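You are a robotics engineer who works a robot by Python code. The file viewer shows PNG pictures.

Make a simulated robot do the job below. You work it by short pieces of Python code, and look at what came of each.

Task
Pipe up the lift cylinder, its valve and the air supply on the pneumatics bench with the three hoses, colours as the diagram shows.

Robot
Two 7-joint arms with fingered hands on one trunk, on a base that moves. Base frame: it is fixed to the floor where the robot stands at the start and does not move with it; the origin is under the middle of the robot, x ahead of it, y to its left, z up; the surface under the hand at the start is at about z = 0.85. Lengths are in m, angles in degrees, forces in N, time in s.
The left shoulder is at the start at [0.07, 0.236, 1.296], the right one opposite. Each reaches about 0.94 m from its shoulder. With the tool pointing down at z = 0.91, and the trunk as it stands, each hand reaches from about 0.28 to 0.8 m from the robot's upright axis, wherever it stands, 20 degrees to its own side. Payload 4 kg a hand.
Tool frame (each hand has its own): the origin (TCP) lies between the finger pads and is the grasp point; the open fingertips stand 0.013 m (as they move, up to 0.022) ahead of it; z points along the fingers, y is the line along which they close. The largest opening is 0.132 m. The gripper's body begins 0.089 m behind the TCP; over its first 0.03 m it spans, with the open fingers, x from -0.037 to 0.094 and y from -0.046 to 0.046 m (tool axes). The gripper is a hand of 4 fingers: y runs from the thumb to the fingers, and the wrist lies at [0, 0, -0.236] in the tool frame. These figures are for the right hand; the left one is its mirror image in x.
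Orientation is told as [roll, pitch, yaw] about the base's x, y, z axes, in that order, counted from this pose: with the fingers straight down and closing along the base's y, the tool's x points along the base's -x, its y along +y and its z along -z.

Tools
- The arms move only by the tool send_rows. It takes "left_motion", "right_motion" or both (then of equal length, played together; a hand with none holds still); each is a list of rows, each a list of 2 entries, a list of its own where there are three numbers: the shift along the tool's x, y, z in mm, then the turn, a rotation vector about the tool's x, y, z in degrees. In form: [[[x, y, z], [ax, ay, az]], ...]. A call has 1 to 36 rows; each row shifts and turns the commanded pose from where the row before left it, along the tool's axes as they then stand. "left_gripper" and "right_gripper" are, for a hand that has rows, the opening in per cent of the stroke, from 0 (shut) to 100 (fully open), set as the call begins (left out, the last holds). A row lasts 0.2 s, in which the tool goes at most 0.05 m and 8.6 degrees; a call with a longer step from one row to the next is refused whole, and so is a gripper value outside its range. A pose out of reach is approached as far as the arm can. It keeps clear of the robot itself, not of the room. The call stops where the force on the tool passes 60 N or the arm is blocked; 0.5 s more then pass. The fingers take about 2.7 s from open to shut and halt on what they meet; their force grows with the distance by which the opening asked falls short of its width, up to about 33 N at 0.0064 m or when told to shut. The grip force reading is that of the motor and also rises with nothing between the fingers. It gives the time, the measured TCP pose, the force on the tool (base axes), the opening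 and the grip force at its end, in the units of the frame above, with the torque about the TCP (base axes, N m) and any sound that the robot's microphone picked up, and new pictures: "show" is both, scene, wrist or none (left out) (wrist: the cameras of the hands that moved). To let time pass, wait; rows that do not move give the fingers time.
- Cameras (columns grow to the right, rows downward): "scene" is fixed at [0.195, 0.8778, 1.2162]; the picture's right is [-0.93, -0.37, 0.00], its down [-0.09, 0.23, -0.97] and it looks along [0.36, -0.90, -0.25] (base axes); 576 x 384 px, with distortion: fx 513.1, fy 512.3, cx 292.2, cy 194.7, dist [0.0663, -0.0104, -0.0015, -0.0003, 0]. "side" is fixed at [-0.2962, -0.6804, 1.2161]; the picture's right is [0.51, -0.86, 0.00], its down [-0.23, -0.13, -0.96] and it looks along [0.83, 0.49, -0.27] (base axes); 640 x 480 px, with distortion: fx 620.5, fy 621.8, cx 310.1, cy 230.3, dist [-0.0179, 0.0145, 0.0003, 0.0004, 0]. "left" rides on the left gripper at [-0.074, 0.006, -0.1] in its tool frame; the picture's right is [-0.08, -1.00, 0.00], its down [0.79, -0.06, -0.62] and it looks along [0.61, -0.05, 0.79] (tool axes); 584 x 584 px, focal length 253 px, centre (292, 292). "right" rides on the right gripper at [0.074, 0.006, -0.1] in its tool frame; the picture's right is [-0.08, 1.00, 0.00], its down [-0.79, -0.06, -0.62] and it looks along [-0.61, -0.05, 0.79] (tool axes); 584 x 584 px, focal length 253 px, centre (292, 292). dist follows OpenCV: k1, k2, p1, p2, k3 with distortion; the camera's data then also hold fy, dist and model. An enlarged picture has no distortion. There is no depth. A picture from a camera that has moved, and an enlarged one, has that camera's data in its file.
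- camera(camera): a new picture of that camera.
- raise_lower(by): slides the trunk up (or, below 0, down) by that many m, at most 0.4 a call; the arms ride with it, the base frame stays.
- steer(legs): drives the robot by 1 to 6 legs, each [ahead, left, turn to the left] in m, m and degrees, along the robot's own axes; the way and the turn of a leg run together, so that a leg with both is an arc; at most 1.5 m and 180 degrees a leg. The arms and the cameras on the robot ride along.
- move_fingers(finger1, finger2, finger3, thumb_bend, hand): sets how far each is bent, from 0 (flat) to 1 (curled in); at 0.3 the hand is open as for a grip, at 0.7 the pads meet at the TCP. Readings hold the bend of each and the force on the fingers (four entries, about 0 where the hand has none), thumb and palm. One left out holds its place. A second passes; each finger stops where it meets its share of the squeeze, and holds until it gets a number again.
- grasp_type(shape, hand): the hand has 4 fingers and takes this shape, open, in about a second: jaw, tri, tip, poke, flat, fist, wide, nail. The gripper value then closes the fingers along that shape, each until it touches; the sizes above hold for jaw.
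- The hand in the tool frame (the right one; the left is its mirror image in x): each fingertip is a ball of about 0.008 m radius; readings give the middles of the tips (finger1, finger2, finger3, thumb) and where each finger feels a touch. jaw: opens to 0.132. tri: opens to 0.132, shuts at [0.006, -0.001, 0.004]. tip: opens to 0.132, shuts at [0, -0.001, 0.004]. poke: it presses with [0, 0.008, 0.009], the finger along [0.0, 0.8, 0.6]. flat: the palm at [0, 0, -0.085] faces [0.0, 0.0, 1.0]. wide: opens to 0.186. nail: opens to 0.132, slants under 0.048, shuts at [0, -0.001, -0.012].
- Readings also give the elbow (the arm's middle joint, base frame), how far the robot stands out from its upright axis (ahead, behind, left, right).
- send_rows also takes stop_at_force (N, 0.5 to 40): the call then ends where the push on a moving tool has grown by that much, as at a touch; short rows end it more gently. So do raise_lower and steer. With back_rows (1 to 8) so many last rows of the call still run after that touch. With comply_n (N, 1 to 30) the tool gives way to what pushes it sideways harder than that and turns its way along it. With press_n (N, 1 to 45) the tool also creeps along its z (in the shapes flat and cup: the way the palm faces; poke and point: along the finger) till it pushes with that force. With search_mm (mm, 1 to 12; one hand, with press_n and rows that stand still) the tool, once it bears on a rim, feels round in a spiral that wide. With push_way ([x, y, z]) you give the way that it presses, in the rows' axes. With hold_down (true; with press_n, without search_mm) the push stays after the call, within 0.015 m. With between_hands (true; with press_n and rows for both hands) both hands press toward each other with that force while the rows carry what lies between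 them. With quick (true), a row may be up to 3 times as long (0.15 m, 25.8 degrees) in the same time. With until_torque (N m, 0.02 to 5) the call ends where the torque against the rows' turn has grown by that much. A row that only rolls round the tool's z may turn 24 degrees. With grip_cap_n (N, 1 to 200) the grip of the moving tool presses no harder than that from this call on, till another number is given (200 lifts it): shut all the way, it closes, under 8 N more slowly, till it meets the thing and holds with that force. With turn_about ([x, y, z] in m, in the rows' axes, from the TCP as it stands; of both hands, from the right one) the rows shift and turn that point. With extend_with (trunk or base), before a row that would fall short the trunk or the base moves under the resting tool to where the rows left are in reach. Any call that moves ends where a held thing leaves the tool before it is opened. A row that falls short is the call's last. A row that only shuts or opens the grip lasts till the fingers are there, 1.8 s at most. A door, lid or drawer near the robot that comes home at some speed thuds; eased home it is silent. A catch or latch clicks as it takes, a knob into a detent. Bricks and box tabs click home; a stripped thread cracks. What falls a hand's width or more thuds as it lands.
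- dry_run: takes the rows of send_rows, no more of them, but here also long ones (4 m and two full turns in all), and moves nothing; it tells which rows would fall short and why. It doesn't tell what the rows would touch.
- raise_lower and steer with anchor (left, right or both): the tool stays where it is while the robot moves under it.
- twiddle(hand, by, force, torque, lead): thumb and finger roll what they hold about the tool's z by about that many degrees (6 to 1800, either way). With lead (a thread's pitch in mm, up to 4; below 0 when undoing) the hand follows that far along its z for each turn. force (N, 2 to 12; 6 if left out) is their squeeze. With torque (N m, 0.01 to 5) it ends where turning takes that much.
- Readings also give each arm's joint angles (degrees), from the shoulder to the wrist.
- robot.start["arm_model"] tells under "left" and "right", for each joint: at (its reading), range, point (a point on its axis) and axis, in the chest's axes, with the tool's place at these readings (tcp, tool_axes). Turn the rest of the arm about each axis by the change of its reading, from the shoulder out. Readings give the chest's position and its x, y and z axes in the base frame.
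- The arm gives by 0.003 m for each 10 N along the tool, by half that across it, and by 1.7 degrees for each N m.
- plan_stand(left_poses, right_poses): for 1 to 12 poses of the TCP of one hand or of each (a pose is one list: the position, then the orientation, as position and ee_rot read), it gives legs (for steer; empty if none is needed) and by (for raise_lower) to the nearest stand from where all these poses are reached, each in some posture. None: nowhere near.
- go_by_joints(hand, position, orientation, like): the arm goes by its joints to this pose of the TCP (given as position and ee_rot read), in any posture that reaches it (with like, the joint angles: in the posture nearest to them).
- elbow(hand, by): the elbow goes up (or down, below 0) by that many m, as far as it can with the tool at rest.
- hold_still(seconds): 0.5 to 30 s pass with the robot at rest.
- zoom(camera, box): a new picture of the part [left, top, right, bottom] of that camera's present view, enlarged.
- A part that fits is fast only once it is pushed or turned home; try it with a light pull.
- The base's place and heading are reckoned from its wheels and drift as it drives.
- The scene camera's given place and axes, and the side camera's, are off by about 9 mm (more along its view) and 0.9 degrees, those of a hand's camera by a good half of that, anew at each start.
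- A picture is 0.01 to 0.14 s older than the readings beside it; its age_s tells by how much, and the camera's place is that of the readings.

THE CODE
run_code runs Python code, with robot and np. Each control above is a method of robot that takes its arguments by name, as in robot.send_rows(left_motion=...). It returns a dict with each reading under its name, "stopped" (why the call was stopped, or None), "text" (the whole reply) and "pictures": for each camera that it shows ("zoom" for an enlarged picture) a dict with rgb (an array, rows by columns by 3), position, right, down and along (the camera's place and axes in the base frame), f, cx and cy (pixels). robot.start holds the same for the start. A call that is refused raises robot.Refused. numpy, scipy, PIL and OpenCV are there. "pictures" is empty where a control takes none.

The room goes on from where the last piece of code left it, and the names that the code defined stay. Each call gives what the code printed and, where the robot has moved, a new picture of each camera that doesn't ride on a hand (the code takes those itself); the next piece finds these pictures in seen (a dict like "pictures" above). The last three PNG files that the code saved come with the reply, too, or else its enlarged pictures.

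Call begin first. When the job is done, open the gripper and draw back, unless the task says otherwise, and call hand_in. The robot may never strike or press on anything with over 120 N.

Request:
begin()

```text
The code runs in /workdir/runs/start0.
clock: 0.0
left_position: [0.5252, 0.1963, 1.1224]
left_ee_rot: [-0.1, 0.2, -0.1]
left_contact_force: [0.1, 0.4, 0.0]
left_moment: [0.02, 0.0, 0.0]
left_width: 0.1316
left_gripper_force: 0.0
left_shape: jaw
left_bend: [0.3, 0.3, 0.3, 0.3]
left_finger forces: [0.1, 0.0, 0.0, 0.1, 0.1, 0.1]
left_fingertips: [[-0.0226, 0.075, 0.0051], [0.0005, 0.0739, 0.0052], [0.0233, 0.0742, 0.0055], [0.0003, -0.0761, 0.0044]]
left_joint angles: [122.0, 35.3, -110.3, 102.3, -83.7, 24.8, -116.2]
left_elbow: [0.3289, 0.4127, 1.4466]
right_position: [0.4437, -0.1969, 1.2111]
right_ee_rot: [0.0, 0.0, 0.0]
right_contact_force: [-0.5, 0.1, 0.2]
right_moment: [0.0, 0.0, 0.03]
right_width: 0.132
right_gripper_force: 0.1
right_shape: jaw
right_bend: [0.3, 0.3, 0.3, 0.3]
right_finger forces: [0.0, 0.0, 0.0, 0.1, 0.0, 0.0]
right_fingertips: [[0.023, 0.0743, 0.005], [-0.0008, 0.0745, 0.0048], [-0.023, 0.0739, 0.0052], [0.0, -0.075, 0.0043]]
right_joint angles: [-27.3, 146.4, 51.0, 117.5, -68.8, 44.3, 74.4]
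right_elbow: [0.2257, -0.407, 1.558]
trunk travel left (down, up): [-0.775, 0.165]
robot x, y, heading: [-0.0038, 0.0005, 0.0]
stands out: [0.625, 0.288, 0.49, 0.488]
chest position: [0.0041, 0.0, 1.2961]
chest axes: [[1.0, 0.0, -0.0033], [0.0, 1.0, 0.0], [0.0033, 0.0, 1.0]]
at 0 s; pictures: scene, side
```

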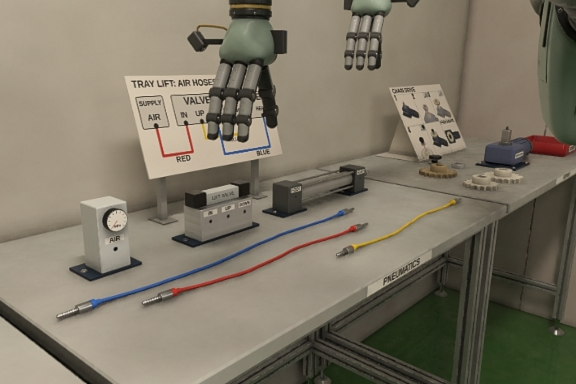

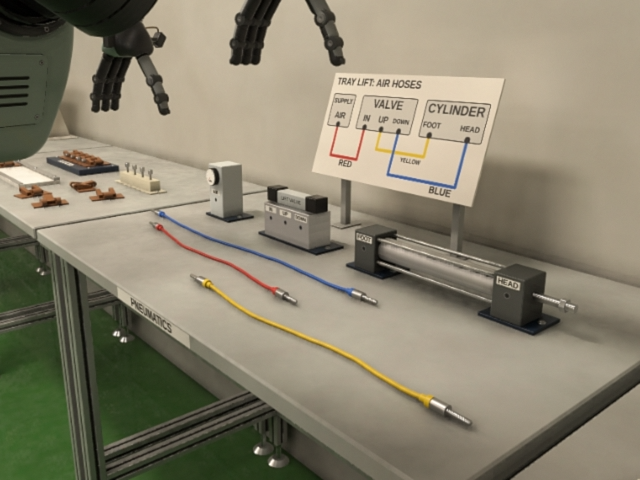

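```python
from PIL import Image
import cv2
print(robot.start.keys())
print(robot.start['arm_model'])
def save(p,name):
    Image.fromarray(np.asarray(p['rgb']).astype(np.uint8)).save(name)
r=robot.zoom(camera='side',box=[300,60,520,225]); save(r['pictures']['zoom'],'z1.png'); print({k:v for k,v in r['pictures']['zoom'].items() if k!='rgb'}, r['pictures']['zoom']['rgb'].shape)
r=robot.camera(camera='left'); save(r['pictures']['left'],'l.png');print({k:v for k,v in r['pictures']['left'].items() if k!='rgb'})
r=robot.camera(camera='right'); save(r['pictures']['right'],'r.png');print(r['text'])
```

```text
dict_keys(['stopped', 'text', 'clock', 'left_position', 'left_ee_rot', 'left_contact_force', 'left_moment', 'left_width', 'left_gripper_force', 'left_shape', 'left_bend', 'left_finger forces', 'left_fingertips', 'left_joint angles', 'left_elbow', 'right_position', 'right_ee_rot', 'right_contact_force', 'right_moment', 'right_width', 'right_gripper_force', 'right_shape', 'right_bend', 'right_finger forces', 'right_fingertips', 'right_joint angles', 'right_elbow', 'trunk travel left (down, up)', 'robot x, y, heading', 'stands out', 'chest position', 'chest axes', 'pictures', 'arm_model'])
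{'left': {'at': [122.03, 35.32, -110.28, 102.33, -83.72, 24.81, -116.22], 'range': [[-66.0, 170.0], [-23.0, 147.0], [-147.0, 147.0], [2.0, 144.0], [-84.0, 84.0], [-115.0, 115.0], [-172.0, 172.0]], 'point': [[0.0657, 0.1622, 0.0005], [0.0657, 0.2355, 0.0005], [0.1376, 0.2957, 0.0458], [0.3257, 0.4122, 0.1515], [0.486, 0.1808, 0.1377], [0.5159, 0.1953, 0.0666], [0.5162, 0.1954, 0.0116]], 'axis': [[0.0, -1.0, 0.0], [-0.5332, 0.0, 0.846], [-0.6903, -0.5781, -0.4351], [0.3307, 0.2828, -0.9004], [-0.8118, -0.4012, -0.4242], [-0.4422, 0.8969, -0.0022], [-0.0056, -0.0003, 1.0]], 'slides': [False, False, False, False, False, False, False], 'tcp': [0.5172, 0.1954, -0.1697], 'tool_axes': [[-1.0, -0.0004, -0.0056], [-0.0004, 1.0, 0.0003], [0.0056, 0.0003, -1.0]]}, 'right': {'at': [-27.28, 146.38, 51.0, 117.49, -68.76, 44.27, 74.43], 'range': [[-66.0, 170.0], [-23.0, 147.0], [-147.0, 147.0], [2.0, 144.0], [-84.0, 84.0], [-115.0, 115.0], [-172.0, 172.0]], 'point': [[0.0657, -0.1623, 0.0005], [0.0657, -0.2355, 0.0005], [0.1052, -0.2932, 0.0778], [0.2212, -0.4075, 0.261], [0.3816, -0.1811, 0.2112], [0.4347, -0.1959, 0.1553], [0.435, -0.1959, 0.1003]], 'axis': [[0.0, -1.0, 0.0], [-0.8903, 0.0, 0.4554], [0.3792, -0.5536, 0.7414], [-0.5332, 0.524, 0.6641], [0.6855, -0.1924, 0.7022], [0.2689, 0.9632, 0.0013], [0.0059, -0.0003, -1.0]], 'slides': [False, False, False, False, False, False, False], 'tcp': [0.4361, -0.1959, -0.081], 'tool_axes': [[-1.0, 0.0006, -0.0059], [0.0006, 1.0, -0.0003], [0.0059, -0.0003, -1.0]]}}
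{'position': array([-0.2962, -0.6804,  1.2161]), 'right': array([ 0.5069, -0.862 ,  0.    ]), 'down': array([-0.2289, -0.1346, -0.9641]), 'along': array([ 0.8311,  0.4887, -0.2655]), 'f': 1800.4, 'cx': 29.3, 'cy': 494.9, 'age_s': 0.035} (480, 640, 3)
{'position': array([0.5981, 0.2017, 1.2219]), 'right': array([ 7.650e-02, -9.971e-01, -5.000e-04]), 'down': array([-0.7839, -0.0605,  0.618 ]), 'along': array([-0.6162, -0.0469, -0.7862]), 'f': 252.6, 'cx': 292.0, 'cy': 292.0, 'age_s': 0.043}
taken
at 0 s; pictures: z1.png, l.png, r.png
```

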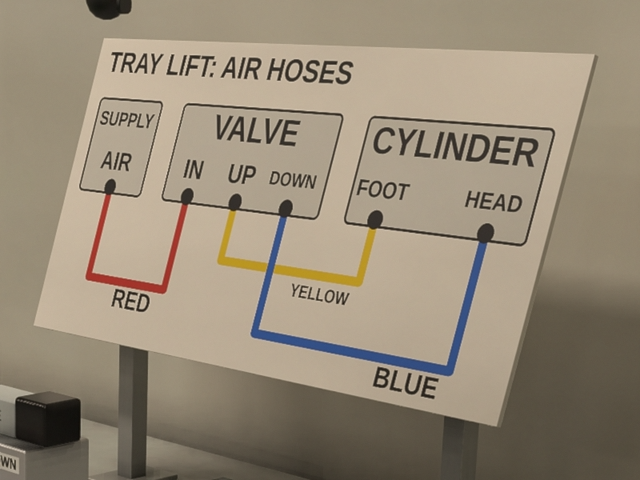

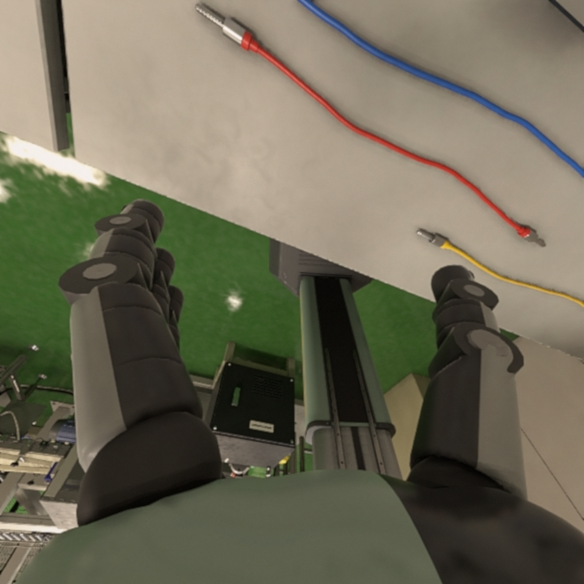

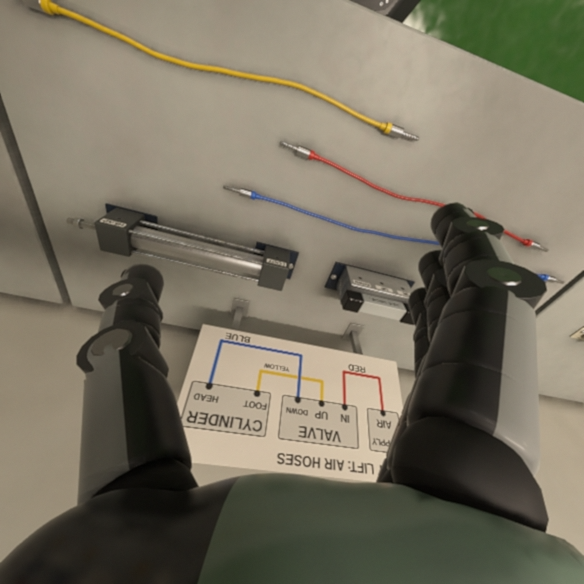

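```python
def cd(p): return {k:v for k,v in p.items() if k!='rgb'}
Z={}
def zoom(cam,box,name):
    r=robot.zoom(camera=cam,box=box); p=r['pictures']['zoom']; save(p,name+'.png'); Z[name]=p; return p
zoom('side',[195,145,355,265],'a')
zoom('side',[335,205,595,400],'b')
zoom('scene',[55,165,265,305],'c')
```

```text
at 0 s; pictures: a.png, b.png, c.png
```

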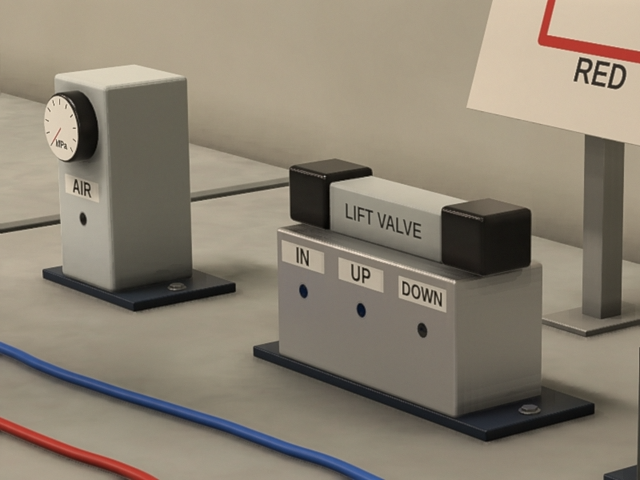

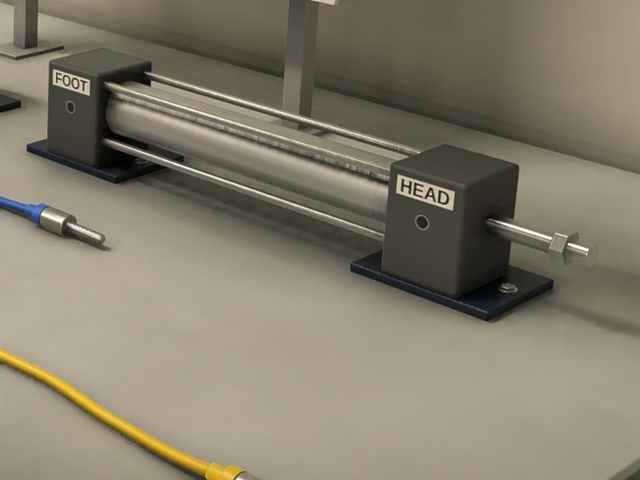

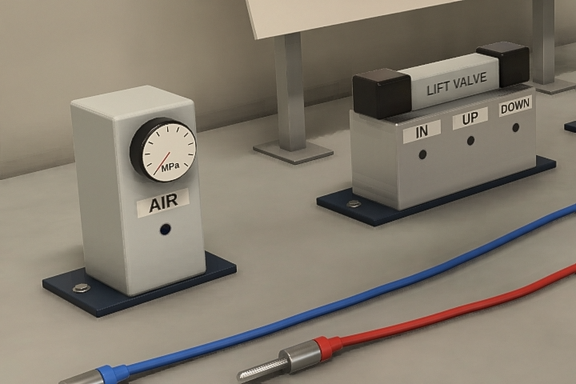

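```python
zoom('side',[395,365,495,440],'d')
zoom('scene',[45,265,195,335],'e')
zoom('scene',[255,150,405,270],'f')
```

```text
at 0 s; pictures: d.png, e.png, f.png
```

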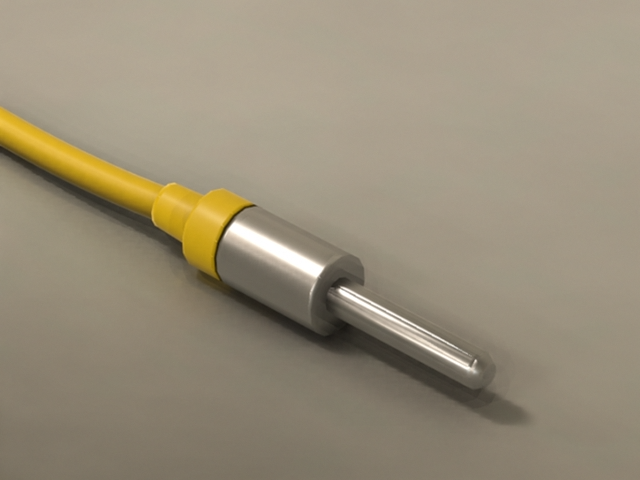

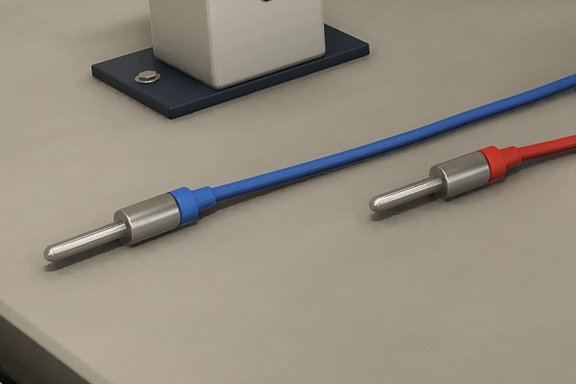

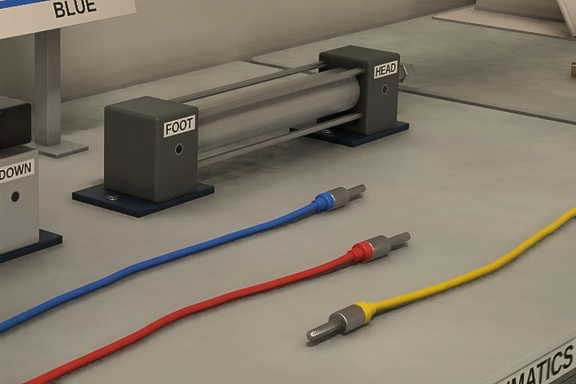

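```python
def ray(p,u,v):
    if 'dist' in p and p.get('dist') is not None:
        K=np.array([[p['f'],0,p['cx']],[0,p.get('fy',p['f']),p['cy']],[0,0,1.]])
        x,y=cv2.undistortPoints(np.array([[[u,v]]],float),K,np.array(p['dist'],float))[0,0]
    else:
        x=(u-p['cx'])/p['f']; y=(v-p['cy'])/p.get('fy',p['f'])
    d=np.array(p['along'])+x*np.array(p['right'])+y*np.array(p['down'])
    return np.array(p['position'],float), d/np.linalg.norm(d)
def tri(*obs):
    A=np.zeros((3,3));b=np.zeros(3);rs=[]
    for p,u,v in obs:
        o,d=ray(p,u,v);M=np.eye(3)-np.outer(d,d);A+=M;b+=M@o;rs.append((o,M))
    X=np.linalg.solve(A,b)
    return X,[round(float(np.linalg.norm(M@(X-o))),4) for o,M in rs]
def onz(p,u,v,z):
    o,d=ray(p,u,v);return o+d*(z-o[2])/d[2]
def proj(p,X):
    d=np.array(X)-p['position'];z=d@p['along']
    return np.array([p['cx']+p['f']*(d@p['right'])/z,p['cy']+p.get('fy',p['f'])*(d@p['down'])/z])
np.set_printoptions(precision=4,suppress=True,linewidth=150)
P0={}
P0['AIR']=tri((Z['a'],83,218),(Z['c'],165,229))
P0['IN']=tri((Z['a'],303.5,291),(Z['c'],422.5,154.5))
P0['UP']=tri((Z['a'],361,310),(Z['c'],470.5,141))
P0['DOWN']=tri((Z['a'],422,330),(Z['c'],515,128))
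P0['FOOT']=tri((Z['b'],70.5,106.5),(Z['f'],179,149))
P0['HEAD']=tri((Z['b'],422,222.5),(Z['f'],385,89))
for k,v in P0.items(): print(k,v)
print('blue tip R',tri((Z['b'],104,239),(Z['f'],365,187)))
S=robot.start['pictures']
print(cd(S['side']))
for n,(u,v) in dict(yRtip=(471,423),yRcol=(427,400),yLtip=(191,276),yLcol=(207,283),rRtip=(297,303),rRcol=(275,291),rLtip=(150,223),rLcol=(161,228),bRtip=(377,302),bRcol=(352,292),bLtip=(152,210),bLcol=(162,214)).items():
    print(n,onz(S['side'],u,v,0.857))
for n,(u,v) in dict(yLtip=(336,255),yLcol=(354,247),rRtip=(368,224),rRcol=(351,229),rLtip=(142,303),rLcol=(174,293),bRtip=(353,210),bRcol=(340,213),bLtip=(57,317),bLcol=(94,303)).items():
    print(n,onz(S['scene'],u,v,0.857))
for a in [(47,254),(123,226),(178,208),(188,205),(214,194)]: print(onz(Z['e'],*a,0.857))
for a in [(492,375),(335,298),(235,241),(205,228),(162,200)]: print(onz(Z['d'],*a,0.857))
```

```text
AIR (array([0.7917, 0.2116, 0.9033]), [0.0033, 0.0033])
IN (array([0.722 , 0.0123, 0.9016]), [0.0027, 0.0027])
UP (array([ 0.7063, -0.0326,  0.9011]), [0.0027, 0.0027])
DOWN (array([ 0.691 , -0.0775,  0.9007]), [0.0025, 0.0025])
FOOT (array([ 0.6345, -0.2401,  0.8997]), [0.002, 0.002])
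HEAD (array([ 0.5434, -0.506 ,  0.897 ]), [0.0009, 0.0009])
blue tip R (array([ 0.5111, -0.3234,  0.8602]), [0.0015, 0.0015])
{'position': array([-0.2962, -0.6804,  1.2161]), 'right': array([ 0.5069, -0.862 ,  0.    ]), 'down': array([-0.2289, -0.1346, -0.9641]), 'along': array([ 0.8311,  0.4887, -0.2655]), 'f': 620.5, 'cx': 310.1, 'cy': 230.3, 'fy': 621.8, 'dist': array([-0.0179,  0.0145,  0.0003,  0.0004,  0.    ]), 'model': 'radial', 'age_s': 0.035}
yRtip [ 0.2707 -0.5387  0.857 ]
yRcol [ 0.2904 -0.484   0.857 ]
yLtip [0.469  0.0075 0.857 ]
yLcol [ 0.456  -0.0386  0.857 ]
rRtip [ 0.4573 -0.2141  0.857 ]
rRcol [ 0.4827 -0.1568  0.857 ]
rLtip [0.6969 0.3271 0.857 ]
rLcol [0.6772 0.2747 0.857 ]
bRtip [ 0.523  -0.3179  0.857 ]
bRcol [ 0.5416 -0.2657  0.857 ]
bLtip [0.7924 0.414  0.857 ]
bLcol [0.7743 0.3636 0.857 ]
yLtip [ 0.4596 -0.0064  0.857 ]
yLcol [ 0.4393 -0.0615  0.857 ]
rRtip [ 0.4491 -0.2179  0.857 ]
rRcol [ 0.4752 -0.1688  0.857 ]
rLtip [0.6757 0.2942 0.857 ]
rLcol [0.6506 0.2473 0.857 ]
bRtip [ 0.5107 -0.315   0.857 ]
bRcol [ 0.5331 -0.278   0.857 ]
bLtip [0.7608 0.3732 0.857 ]
bLcol [0.7433 0.32   0.857 ]
[0.7615 0.3724 0.857 ]
[0.7518 0.3445 0.857 ]
[0.7431 0.3248 0.857 ]
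[0.7413 0.3213 0.857 ]
[0.7386 0.3099 0.857 ]
[ 0.27   -0.5399  0.857 ]
[ 0.2792 -0.5109  0.857 ]
[ 0.2877 -0.4905  0.857 ]
[ 0.2891 -0.4846  0.857 ]
[ 0.2941 -0.475   0.857 ]
at 0 s; pictures: none, as the robot has not moved
```

```python
from scipy.spatial.transform import Rotation as Rot
R0=np.diag([-1.,1,-1])
def rotm(e): return Rot.from_euler('xyz',e,degrees=True).as_matrix()@R0
def eul(R): return Rot.from_matrix(R@R0.T).as_euler('xyz',degrees=True)
ST={'last':robot.start}
ZR=[[0,0,0],[0,0,0]]
def grip(hand,pct,n=1,**k):
    r=robot.send_rows(**{hand+'_motion':[ZR]*n,hand+'_gripper':pct},**k); ST['last']=r; return r
ims=[]
for sh in ['tri','tip','nail']:
    r=robot.grasp_type(shape=sh,hand='left'); print(sh,'open',r['left_fingertips'],r['left_bend'])
    for pct in [30,12]:
        r=grip('left',pct); r=grip('left',pct,2); print(sh,pct,r['left_width'],r['left_fingertips'],r['left_bend'],r['clock'])
    a=robot.zoom(camera='side',box=[60,0,220,120])['pictures']['zoom']['rgb']
    b=robot.zoom(camera='scene',box=[150,10,360,150])['pictures']['zoom']['rgb']
    c=robot.camera(camera='left')['pictures']['left']['rgb']
    im=np.hstack([a,cv2.resize(b,(720,480)),cv2.resize(c,(480,480))])
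    Image.fromarray(im).save(sh+'.png')
print(r['text'])
```

```text
tri open [[-0.0226, 0.075, 0.0051], [0.0005, 0.0739, 0.0052], [0.022, 0.0999, -0.0104], [0.0002, -0.0759, 0.003]] [0.3, 0.3, 0.03, 0.28]
tri 30 0.0387 [[-0.0239, 0.0282, 0.005], [-0.001, 0.0278, 0.0056], [0.0232, 0.1027, -0.0118], [0.0, -0.0287, 0.0039]] [0.58, 0.58, 0.01, 0.58] 4.6
tri 12 0.016 [[-0.0227, 0.0153, 0.0049], [-0.0001, 0.015, 0.0045], [0.0233, 0.102, -0.0123], [0.0001, -0.0175, 0.0032]] [0.66, 0.66, 0.01, 0.65] 6.5
tip open [[-0.0231, 0.0956, -0.0058], [-0.0006, 0.0734, 0.0065], [0.0233, 0.102, -0.0123], [0.0006, -0.0713, 0.0057]] [0.09, 0.3, 0.01, 0.31]
tip 30 0.0396 [[-0.0231, 0.1013, -0.0112], [-0.0003, 0.027, 0.0049], [0.0227, 0.1011, -0.0112], [0.0004, -0.03, 0.0036]] [0.02, 0.58, 0.01, 0.58] 10.6
tip 12 0.0166 [[-0.0236, 0.1032, -0.0125], [0.0, 0.0158, 0.0053], [0.0224, 0.1031, -0.0122], [-0.0007, -0.0173, 0.0032]] [0.01, 0.65, 0.01, 0.65] 12.7
nail open [[-0.0236, 0.1032, -0.0125], [0.0004, 0.0719, 0.0057], [0.0232, 0.1025, -0.0125], [0.0, -0.0714, 0.0048]] [0.01, 0.31, 0.01, 0.32]
nail 30 0.0387 [[-0.0226, 0.102, -0.0124], [-0.0006, 0.0267, -0.0116], [0.0231, 0.1008, -0.0112], [0.0003, -0.0291, -0.013]] [0.01, 0.62, 0.02, 0.44] 17.1
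nail 12 0.0145 [[-0.0233, 0.0999, -0.0105], [0.0009, 0.0158, -0.0109], [0.0227, 0.1033, -0.0119], [0.0001, -0.0176, -0.0137]] [0.02, 0.71, 0.01, 0.54] 19.2
clock: 19.2
left_position: [0.5238, 0.1947, 1.1224]
left_ee_rot: [-0.1, 0.2, -0.1]
left_contact_force: [0.1, 0.4, 0.0]
left_mean force: [-0.28, 0.15, -0.29]
left_moment: [0.01, 0.05, 0.02]
left_width: 0.0145
left_gripper_force: 0.1
left_shape: nail
left_bend: [0.02, 0.71, 0.01, 0.54]
left_finger forces: [0.0, 0.1, 0.1, 0.0, 0.0, 0.0]
left_fingertips: [[-0.0233, 0.0999, -0.0105], [0.0009, 0.0158, -0.0109], [0.0227, 0.1033, -0.0119], [0.0001, -0.0176, -0.0137]]
left_joint angles: [122.1, 35.4, -110.2, 102.5, -83.8, 24.9, -116.1]
left_elbow: [0.3296, 0.4139, 1.4435]
right_position: [0.4441, -0.1973, 1.2114]
right_ee_rot: [0.0, 0.1, 0.0]
right_contact_force: [-1.0, 0.9, 0.4]
right_mean force: [-0.03, 0.21, 0.22]
right_moment: [-0.04, 0.02, 0.02]
right_width: 0.132
right_gripper_force: 0.1
right_shape: jaw
right_bend: [0.3, 0.3, 0.3, 0.3]
right_finger forces: [0.0, 0.1, 0.1, 0.0, 0.1, 0.0]
right_fingertips: [[0.023, 0.0743, 0.005], [-0.0008, 0.0745, 0.0048], [-0.023, 0.0739, 0.0052], [0.0, -0.075, 0.0043]]
right_joint angles: [-27.3, 146.4, 50.9, 117.3, -68.8, 44.4, 74.3]
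right_elbow: [0.2298, -0.4072, 1.5557]
left joints allow a turn about the tool's z of: [60.0, -280.0]
trunk travel left (down, up): [-0.775, 0.165]
robot x, y, heading: [-0.0038, 0.0005, 0.0]
stands out: [0.624, 0.288, 0.49, 0.487]
chest position: [0.0041, 0.0, 1.2961]
chest axes: [[1.0, 0.0, -0.0033], [0.0, 1.0, 0.0], [0.0033, 0.0, 1.0]]
at 19 s; pictures: scene, side, tri.png, tip.png, nail.png
```

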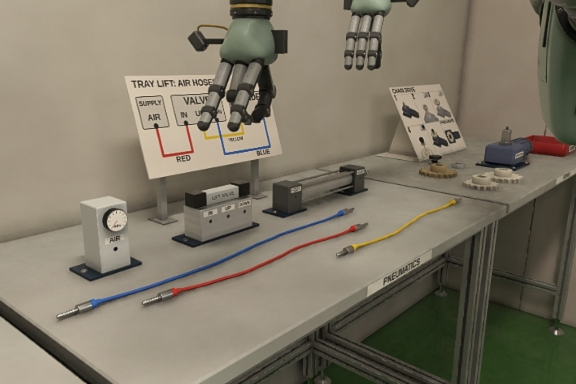

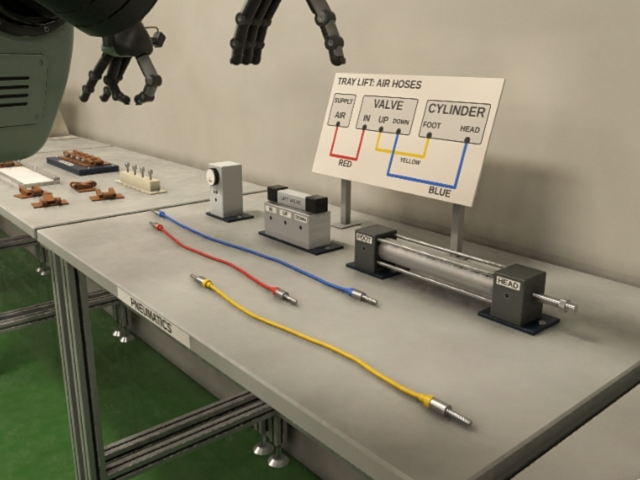

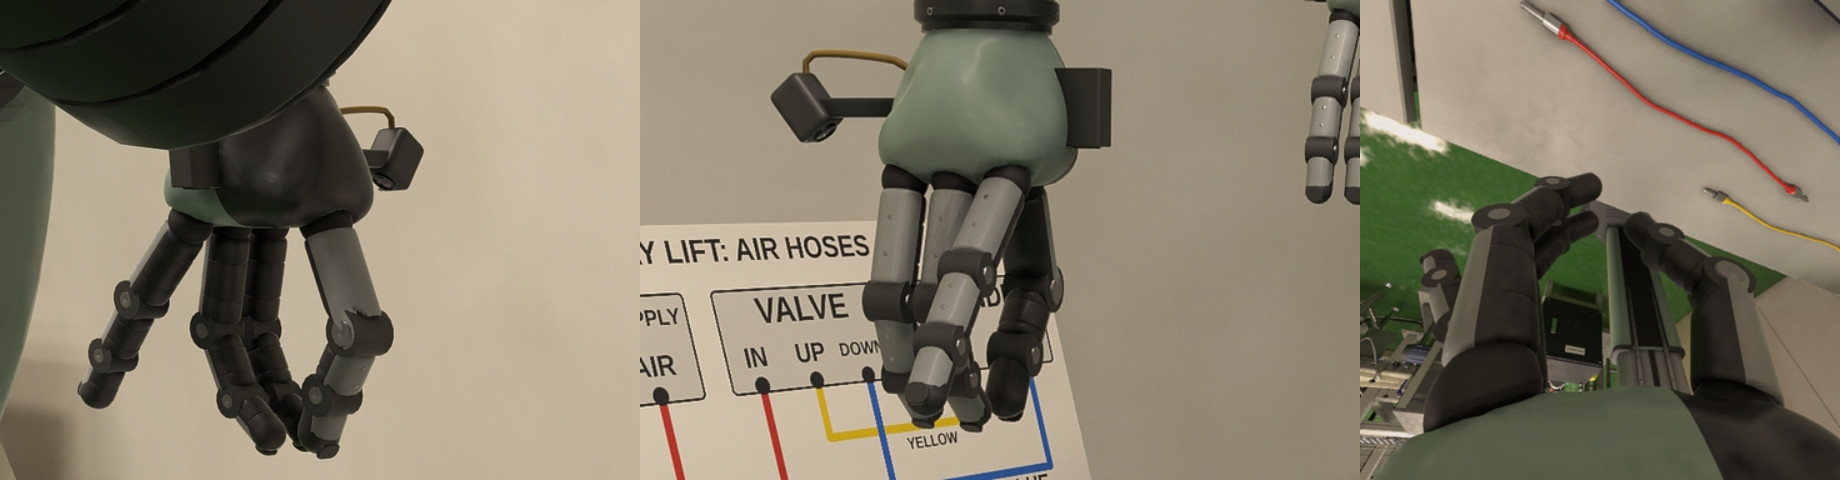

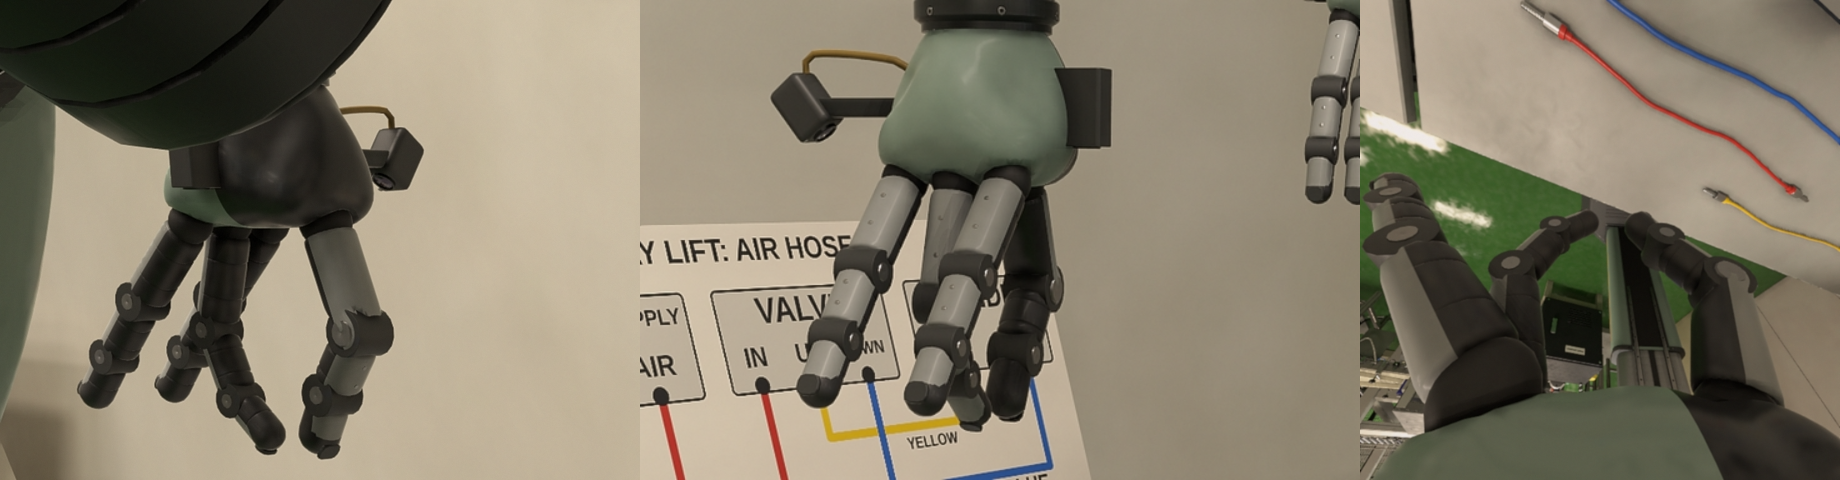

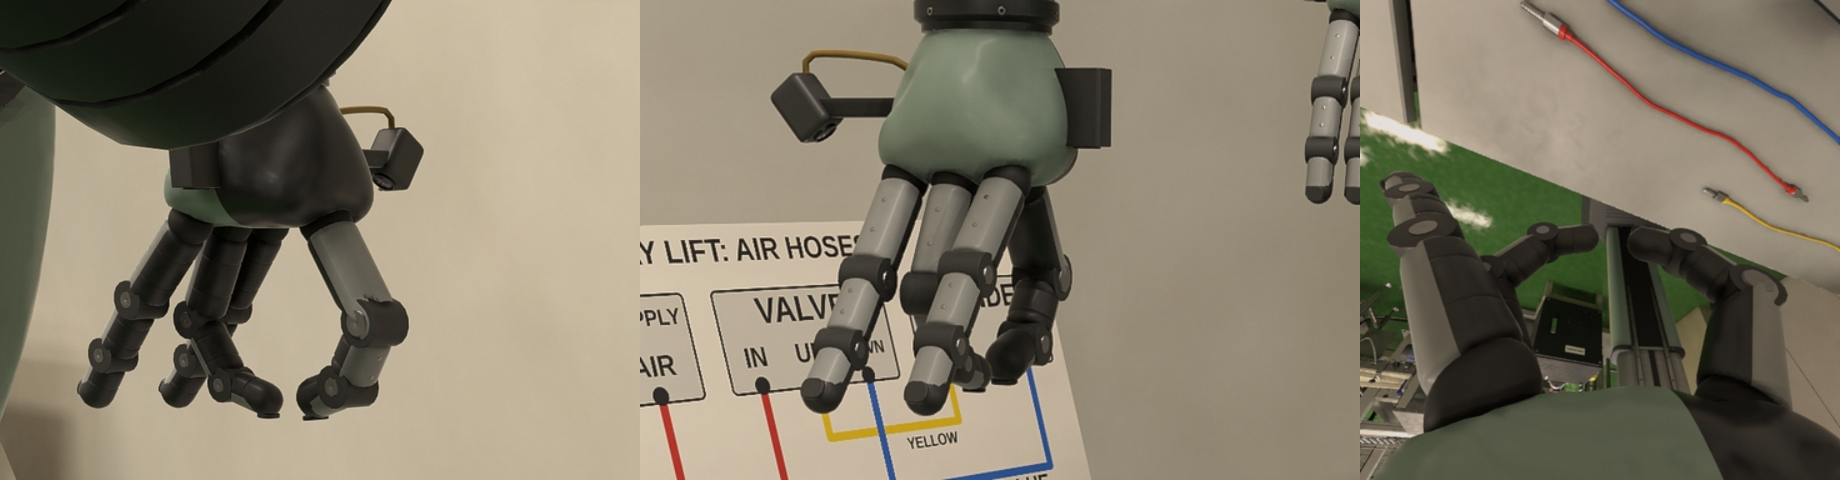

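```python
def pose(hand):
    r=ST['last']; return np.array(r[hand+'_position'],float), rotm(r[hand+'_ee_rot'])
def mkrows(p0,Ra,way,step=0.025,astep=6.):
    rows=[]
    for p1,Rb in way:
        p1=np.array(p1,float)
        rv=Rot.from_matrix(Ra.T@Rb).as_rotvec()
        n=int(max(1,np.ceil(np.linalg.norm(p1-p0)/step-1e-6),np.ceil(np.degrees(np.linalg.norm(rv))/astep-1e-6)))
        for i in range(n):
            Ri=Ra@Rot.from_rotvec(rv*i/n).as_matrix()
            rows.append([(Ri.T@(p1-p0)/n*1000).tolist(),(np.degrees(rv)/n).tolist()])
        p0,Ra=p1,Rb
    return rows
def rep(hand,r=None):
    r=r or ST['last']
    print(hand,'t',r['clock'],'pos',r[hand+'_position'],'rot',r[hand+'_ee_rot'],'F',r[hand+'_contact_force'],'w',r[hand+'_width'],'g',r[hand+'_gripper_force'],'q',r[hand+'_joint angles'],'stop',r['stopped'])
def path(hand,way,step=0.025,astep=6.,quiet=False,**k):
    p0,Ra=pose(hand); rows=mkrows(p0,Ra,way,step,astep)
    for i in range(0,len(rows),36):
        r=robot.send_rows(**{hand+'_motion':rows[i:i+36]},**k); ST['last']=r
        if r['stopped']: print('STOPPED',r['stopped']); break
    if not quiet: rep(hand)
    return r
def goto(hand,p,R=None,**k):
    if R is None: R=pose(hand)[1]
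    return path(hand,[(p,R)],**k)
def dry(hand,way):
    p0,Ra=pose(hand); rows=mkrows(p0,Ra,way,0.15,25)
    return robot.dry_run(**{hand+'_motion':rows})['text']
nn=np.array([np.cos(np.radians(-19)),np.sin(np.radians(-19)),0]); tt=np.array([-nn[1],nn[0],0]); zz=np.array([0,0,1.])
def B(n,t,z): return n*nn+t*tt+z*zz
def toB(X): return np.array([X@nn,X@tt,X[2]])
r=robot.grasp_type(shape='tip',hand='left'); grip('left',12); grip('left',12,2)
r=robot.move_fingers(finger1=1.0,finger3=1.0,hand='left'); print(r['left_fingertips'],r['left_bend'],r['left_finger forces'])
r=robot.hold_still(seconds=2); ST['last']=r; print(r['left_fingertips'],r['left_bend'],r['left_finger forces'],r['left_shape'])
a=robot.zoom(camera='side',box=[60,0,220,120])['pictures']['zoom']['rgb']
b=robot.zoom(camera='scene',box=[150,10,360,150])['pictures']['zoom']['rgb']
c=robot.camera(camera='left')['pictures']['left']['rgb']
Image.fromarray(np.hstack([a,cv2.resize(b,(720,480)),cv2.resize(c,(480,480))])).save('curl.png')
def Rg(psi,tilt=30): return rotm([0,-tilt,psi])
print('blueR',dry('right',[([0.53,-0.29,0.95],Rg(-110)),([0.53,-0.29,0.86],Rg(-110)),([0.53,-0.29,0.92],Rg(-110)),(B(0.62,-0.30,0.9),Rg(-19)),(B(0.66,-0.30,0.9),Rg(-19))]))
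print('blueL',dry('right',[([0.6,0.15,1.05],Rg(70)),([0.70,0.2,0.86],Rg(70)),(B(0.62,0.15,0.9),Rg(-19)),(B(0.66,0.15,0.9),Rg(-19))]))
print('redL',dry('right',[([0.6,0.15,1.05],Rg(70)),([0.66,0.27,0.86],Rg(65)),(B(0.62,0.458,0.9),Rg(-19)),(B(0.66,0.458,0.9),Rg(-19))]))
print('redL left',dry('left',[([0.6,0.2,1.05],Rg(70)),([0.66,0.27,0.86],Rg(65)),(B(0.62,0.458,0.9),Rg(-19)),(B(0.66,0.458,0.9),Rg(-19))]))
print('redR left',dry('left',[([0.5,-0.1,1.05],Rg(-110)),([0.47,-0.18,0.86],Rg(-115)),(B(0.62,0.247,0.9),Rg(-19)),(B(0.66,0.247,0.9),Rg(-19))]))
```

```text
[[-0.0236, 0.0449, 0.013], [-0.0003, 0.0153, 0.0048], [0.0235, 0.046, 0.0131], [0.0002, -0.0181, 0.0032]] [0.46, 0.65, 0.45, 0.65] [0.0, 0.1, 0.1, 0.1, 0.0, 0.1]
[[-0.0235, -0.0209, -0.0221], [-0.0003, 0.0153, 0.0048], [0.0236, -0.021, -0.0204], [0.0002, -0.0181, 0.0032]] [0.89, 0.65, 0.88, 0.65] [0.0, 0.1, 0.1, 0.0, 0.1, 0.0] fingers
blueR right hand would fall short: row 3, 4, 5, 6, 7, 8, 9 (row 3: joint 2, 5 at its end (1 is at the shoulder); short by 0.047 m and 19.0 degrees; another posture of the arm reaches the last pose; with extend_with the robot looks for a place from which the rows are in reach)
right fingertips at the last pose, as now bent (base frame): [[0.533, -0.421, 0.885], [0.552, -0.428, 0.896], [0.571, -0.434, 0.908], [0.503, -0.569, 0.897]]
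blueL right hand would fall short: row 2, 3, 4, 5, 6, 7, 8, 9, 10, 11 (row 2: joint 2, 5 at its end (1 is at the shoulder); short by 0.093 m and 17.0 degrees; another posture of the arm reaches the last pose; with extend_with the robot looks for a place from which the rows are in reach)
right fingertips at the last pose, as now bent (base frame): [[0.68, 0.004, 0.885], [0.699, -0.003, 0.897], [0.718, -0.009, 0.908], [0.65, -0.143, 0.897]]
redL right hand would fall short: row 2, 3, 4, 5, 6, 7, 8, 9, 10, 11 (row 2: joint 2, 5 at its end (1 is at the shoulder); short by 0.093 m and 17.0 degrees; no clear posture reaches the last pose from here; it does with the base 0.141 m ahead and 0.141 to the left; with extend_with the robot looks for a place from which the rows are in reach)
right fingertips at the last pose, as now bent (base frame): [[0.781, 0.295, 0.885], [0.799, 0.288, 0.897], [0.818, 0.282, 0.908], [0.75, 0.147, 0.898]]
redL left every row is in reach
left fingertips at the last pose, as now bent (base frame): [[0.775, 0.197, 0.932], [0.781, 0.234, 0.897], [0.738, 0.21, 0.907], [0.769, 0.202, 0.899]]
redR left left hand would fall short: row 5, 6, 7, 8 (row 5: joint 3, 7 at its end (1 is at the shoulder); short by 0.005 m and 3.0 degrees; another posture of the arm reaches the last pose; with extend_with the robot looks for a place from which the rows are in reach)
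left fingertips at the last pose, as now bent (base frame): [[0.707, -0.003, 0.931], [0.713, 0.034, 0.896], [0.67, 0.01, 0.906], [0.701, 0.003, 0.898]]
at 27 s; pictures: scene, side, curl.png
```

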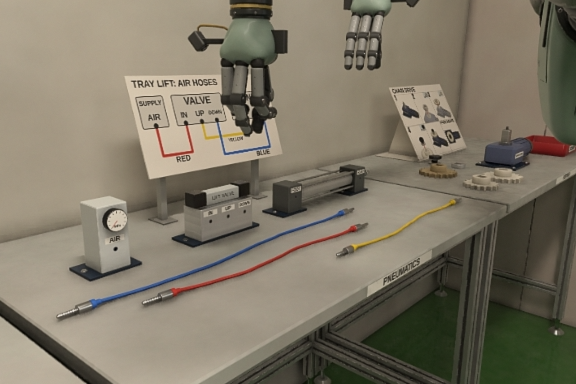

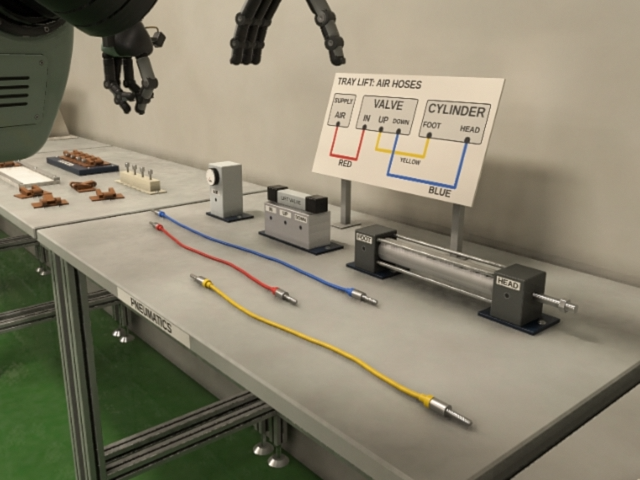

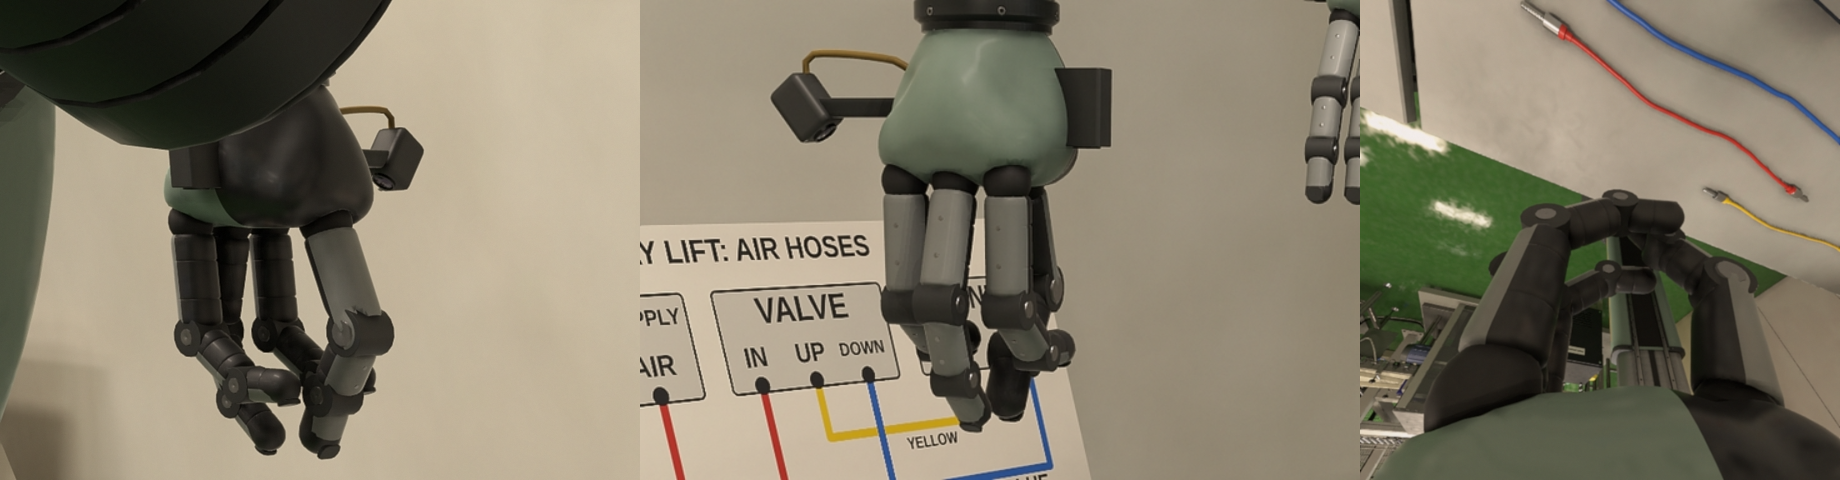

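```python
r=robot.grasp_type(shape='tip',hand='left'); ST['last']=r
from scipy.optimize import least_squares
AM=robot.start['arm_model']
def fk(hand,q,chest=None,pts=False):
    m=AM[hand]; R=np.eye(3); p=np.zeros(3); J=[]
    for i in range(7):
        a=np.array(m['axis'][i]); a=a/np.linalg.norm(a); c=np.array(m['point'][i])
        J.append(R@c+p)
        th=np.radians(q[i]-m['at'][i]); K=np.array([[0,-a[2],a[1]],[a[2],0,-a[0]],[-a[1],a[0],0]])
        Ri=np.eye(3)+np.sin(th)*K+(1-np.cos(th))*K@K
        p=p+R@(c-Ri@c); R=R@Ri
    P=R@np.array(m['tcp'])+p; Rt=R@np.array(m['tool_axes']).T
    if chest is None: chest=(np.array(ST['last']['chest position']),np.array(ST['last']['chest axes']).T)
    if pts: return [chest[1]@j+chest[0] for j in J]
    return chest[1]@P+chest[0], chest[1]@Rt
print(fk('left',r['left_joint angles'])[0],r['left_position'])
def ik(hand,p,R,q0,chest=None,w=0.002,center=0.0):
    rg=np.array(AM[hand]['range']); mid=rg.mean(1); half=(rg[:,1]-rg[:,0])/2
    q0=np.clip(q0,rg[:,0]+1,rg[:,1]-1)
    def f(q):
        P,Rt=fk(hand,q,chest)
        mar=np.minimum(q-rg[:,0],rg[:,1]-q)
        return np.r_[(P-p)*100,Rot.from_matrix(Rt@R.T).as_rotvec()*30,(q-q0)*w,np.maximum(0,25-mar)*0.01]
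    s=least_squares(f,q0,bounds=(rg[:,0],rg[:,1]),max_nfev=60)
    q=s.x; return q,np.linalg.norm(s.fun[:6]),np.minimum(q-rg[:,0],rg[:,1]-q).min()
def iks(hand,p,R,chest=None,n=8):
    rg=np.array(AM[hand]['range']); out=[]; rs=np.random.RandomState(0)
    for i in range(n):
        q0=np.array(ST['last'][hand+'_joint angles']) if i==0 else rs.uniform(rg[:,0],rg[:,1])
        q,e,m=ik(hand,p,R,q0,chest,w=0.0005)
        if e<0.1: out.append((m,q))
    out.sort(key=lambda x:-x[0]); return out
def Rg2(psi,tilt=30,flip=False): 
    R=Rg(psi,tilt)
    return R@np.diag([-1.,-1,1]) if flip else R
def track(hand,q,way,chest=None):
    p0,Ra=fk(hand,q,chest); worst=99; emax=0; el=[]
    for p1,Rb in way:
        rv=Rot.from_matrix(Ra.T@Rb).as_rotvec(); n=int(max(1,np.ceil(np.linalg.norm(p1-p0)/0.08),np.ceil(np.linalg.norm(rv)/0.35)))
        for i in range(1,n+1):
            q,e,m=ik(hand,p0+(p1-p0)*i/n,Ra@Rot.from_rotvec(rv*i/n).as_matrix(),q,chest); worst=min(worst,m); emax=max(emax,e)
        p0,Ra=p1,Rb
    return q,worst,emax
import time
jobs={'blueR':([0.53,-0.29,0.86],-110,-0.30),'blueL':(B(0.6,0.35,0.86),70,0.152),'redR':([0.47,-0.18,0.86],-115,0.247),'redL':([0.66,0.27,0.86],65,0.458),'yelL':([0.455,-0.035,0.86],72,0.2),'yelR':([0.285,-0.495,0.86],-110,-0.02)}
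t0=time.time()
for k,(p,psi,t) in jobs.items():
    for hand in ['left','right']:
        for flip in [False,True]:
            o=iks(hand,np.array(p),Rg2(psi,30,flip),n=5)
            best=None
            for m,q in o[:3]:
                q2,wm,e=track(hand,q,[(B(0.62,t,0.9),Rg2(-19,30,flip)),(B(0.66,t,0.9),Rg2(-19,30,flip))])
                if e<0.15 and (best is None or min(m,wm)>best[0]): best=(min(m,wm),q,q2)
            if best: print(k,hand,flip,round(best[0]),best[1].round(),best[2].round(),'elb',fk(hand,best[1],pts=True)[3].round(2),fk(hand,best[2],pts=True)[3].round(2))
print(time.time()-t0)
```

```text
[0.5197 0.1954 1.1253] [0.5238, 0.1947, 1.1224]
blueL left False 15 [ 49.  -5. -52.  45.  51. -98. 148.] [ 34.  -8. -30.  76. -21. -78. 125.] elb [0.34 0.18 1.09] [0.28 0.17 1.03]
blueL left True 15 [  46.    0.  -42.   56.   -5. -100.   15.] [ 45.  -1. -40.  70. -54. -69. -15.] elb [0.34 0.22 1.07] [0.33 0.21 1.07]
blueL right False 17 [  80.   -6. -112.   41.  -39.   18.  -12.] [  96.    5. -123.   77.  -61.  -17.   93.] elb [ 0.41 -0.17  1.23] [ 0.42 -0.24  1.31]
blueL right True 16 [ 74.  -7. -90.  33. -52.   6. 148.] [ 34.   5. -38.  84.  -1. -91. 146.] elb [ 0.4  -0.16  1.2 ] [ 0.28 -0.25  1.02]
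redR left True 23 [ 74.   0. -95.  68. -59.   9. -48.] [ 72.  17. -83.  71. -57. -31.  22.] elb [0.4 0.2 1.2] [0.4  0.31 1.2 ]
redL left False 13 [  91.   12. -128.   64.  -71.  -10.  -59.] [  93.   27. -126.   64.  -32.    4. -153.] elb [0.41 0.28 1.28] [0.39 0.37 1.3 ]
redL left True 16 [ 35.  16. -32.  77.  -3. -99.  -1.] [ 43.   9.  -0.  60. -50. -67. -61.] elb [0.28 0.31 1.03] [0.33 0.29 1.07]
yelL right False 20 [ 51.  42. -73. 113. -59. -23. -20.] [  93.   -3. -122.   66.  -62.  -14.   91.] elb [ 0.29 -0.44  1.13] [ 0.42 -0.19  1.3 ]
yelR right False 1 [ -24.   26.   15.  126.    1. -114.   13.] [ 15.  12. -12. 105. -15. -92. -44.] elb [-0.03 -0.39  1.  ] [ 0.19 -0.3   0.98]
19.621941328048706
at 28 s; pictures: scene, side
```

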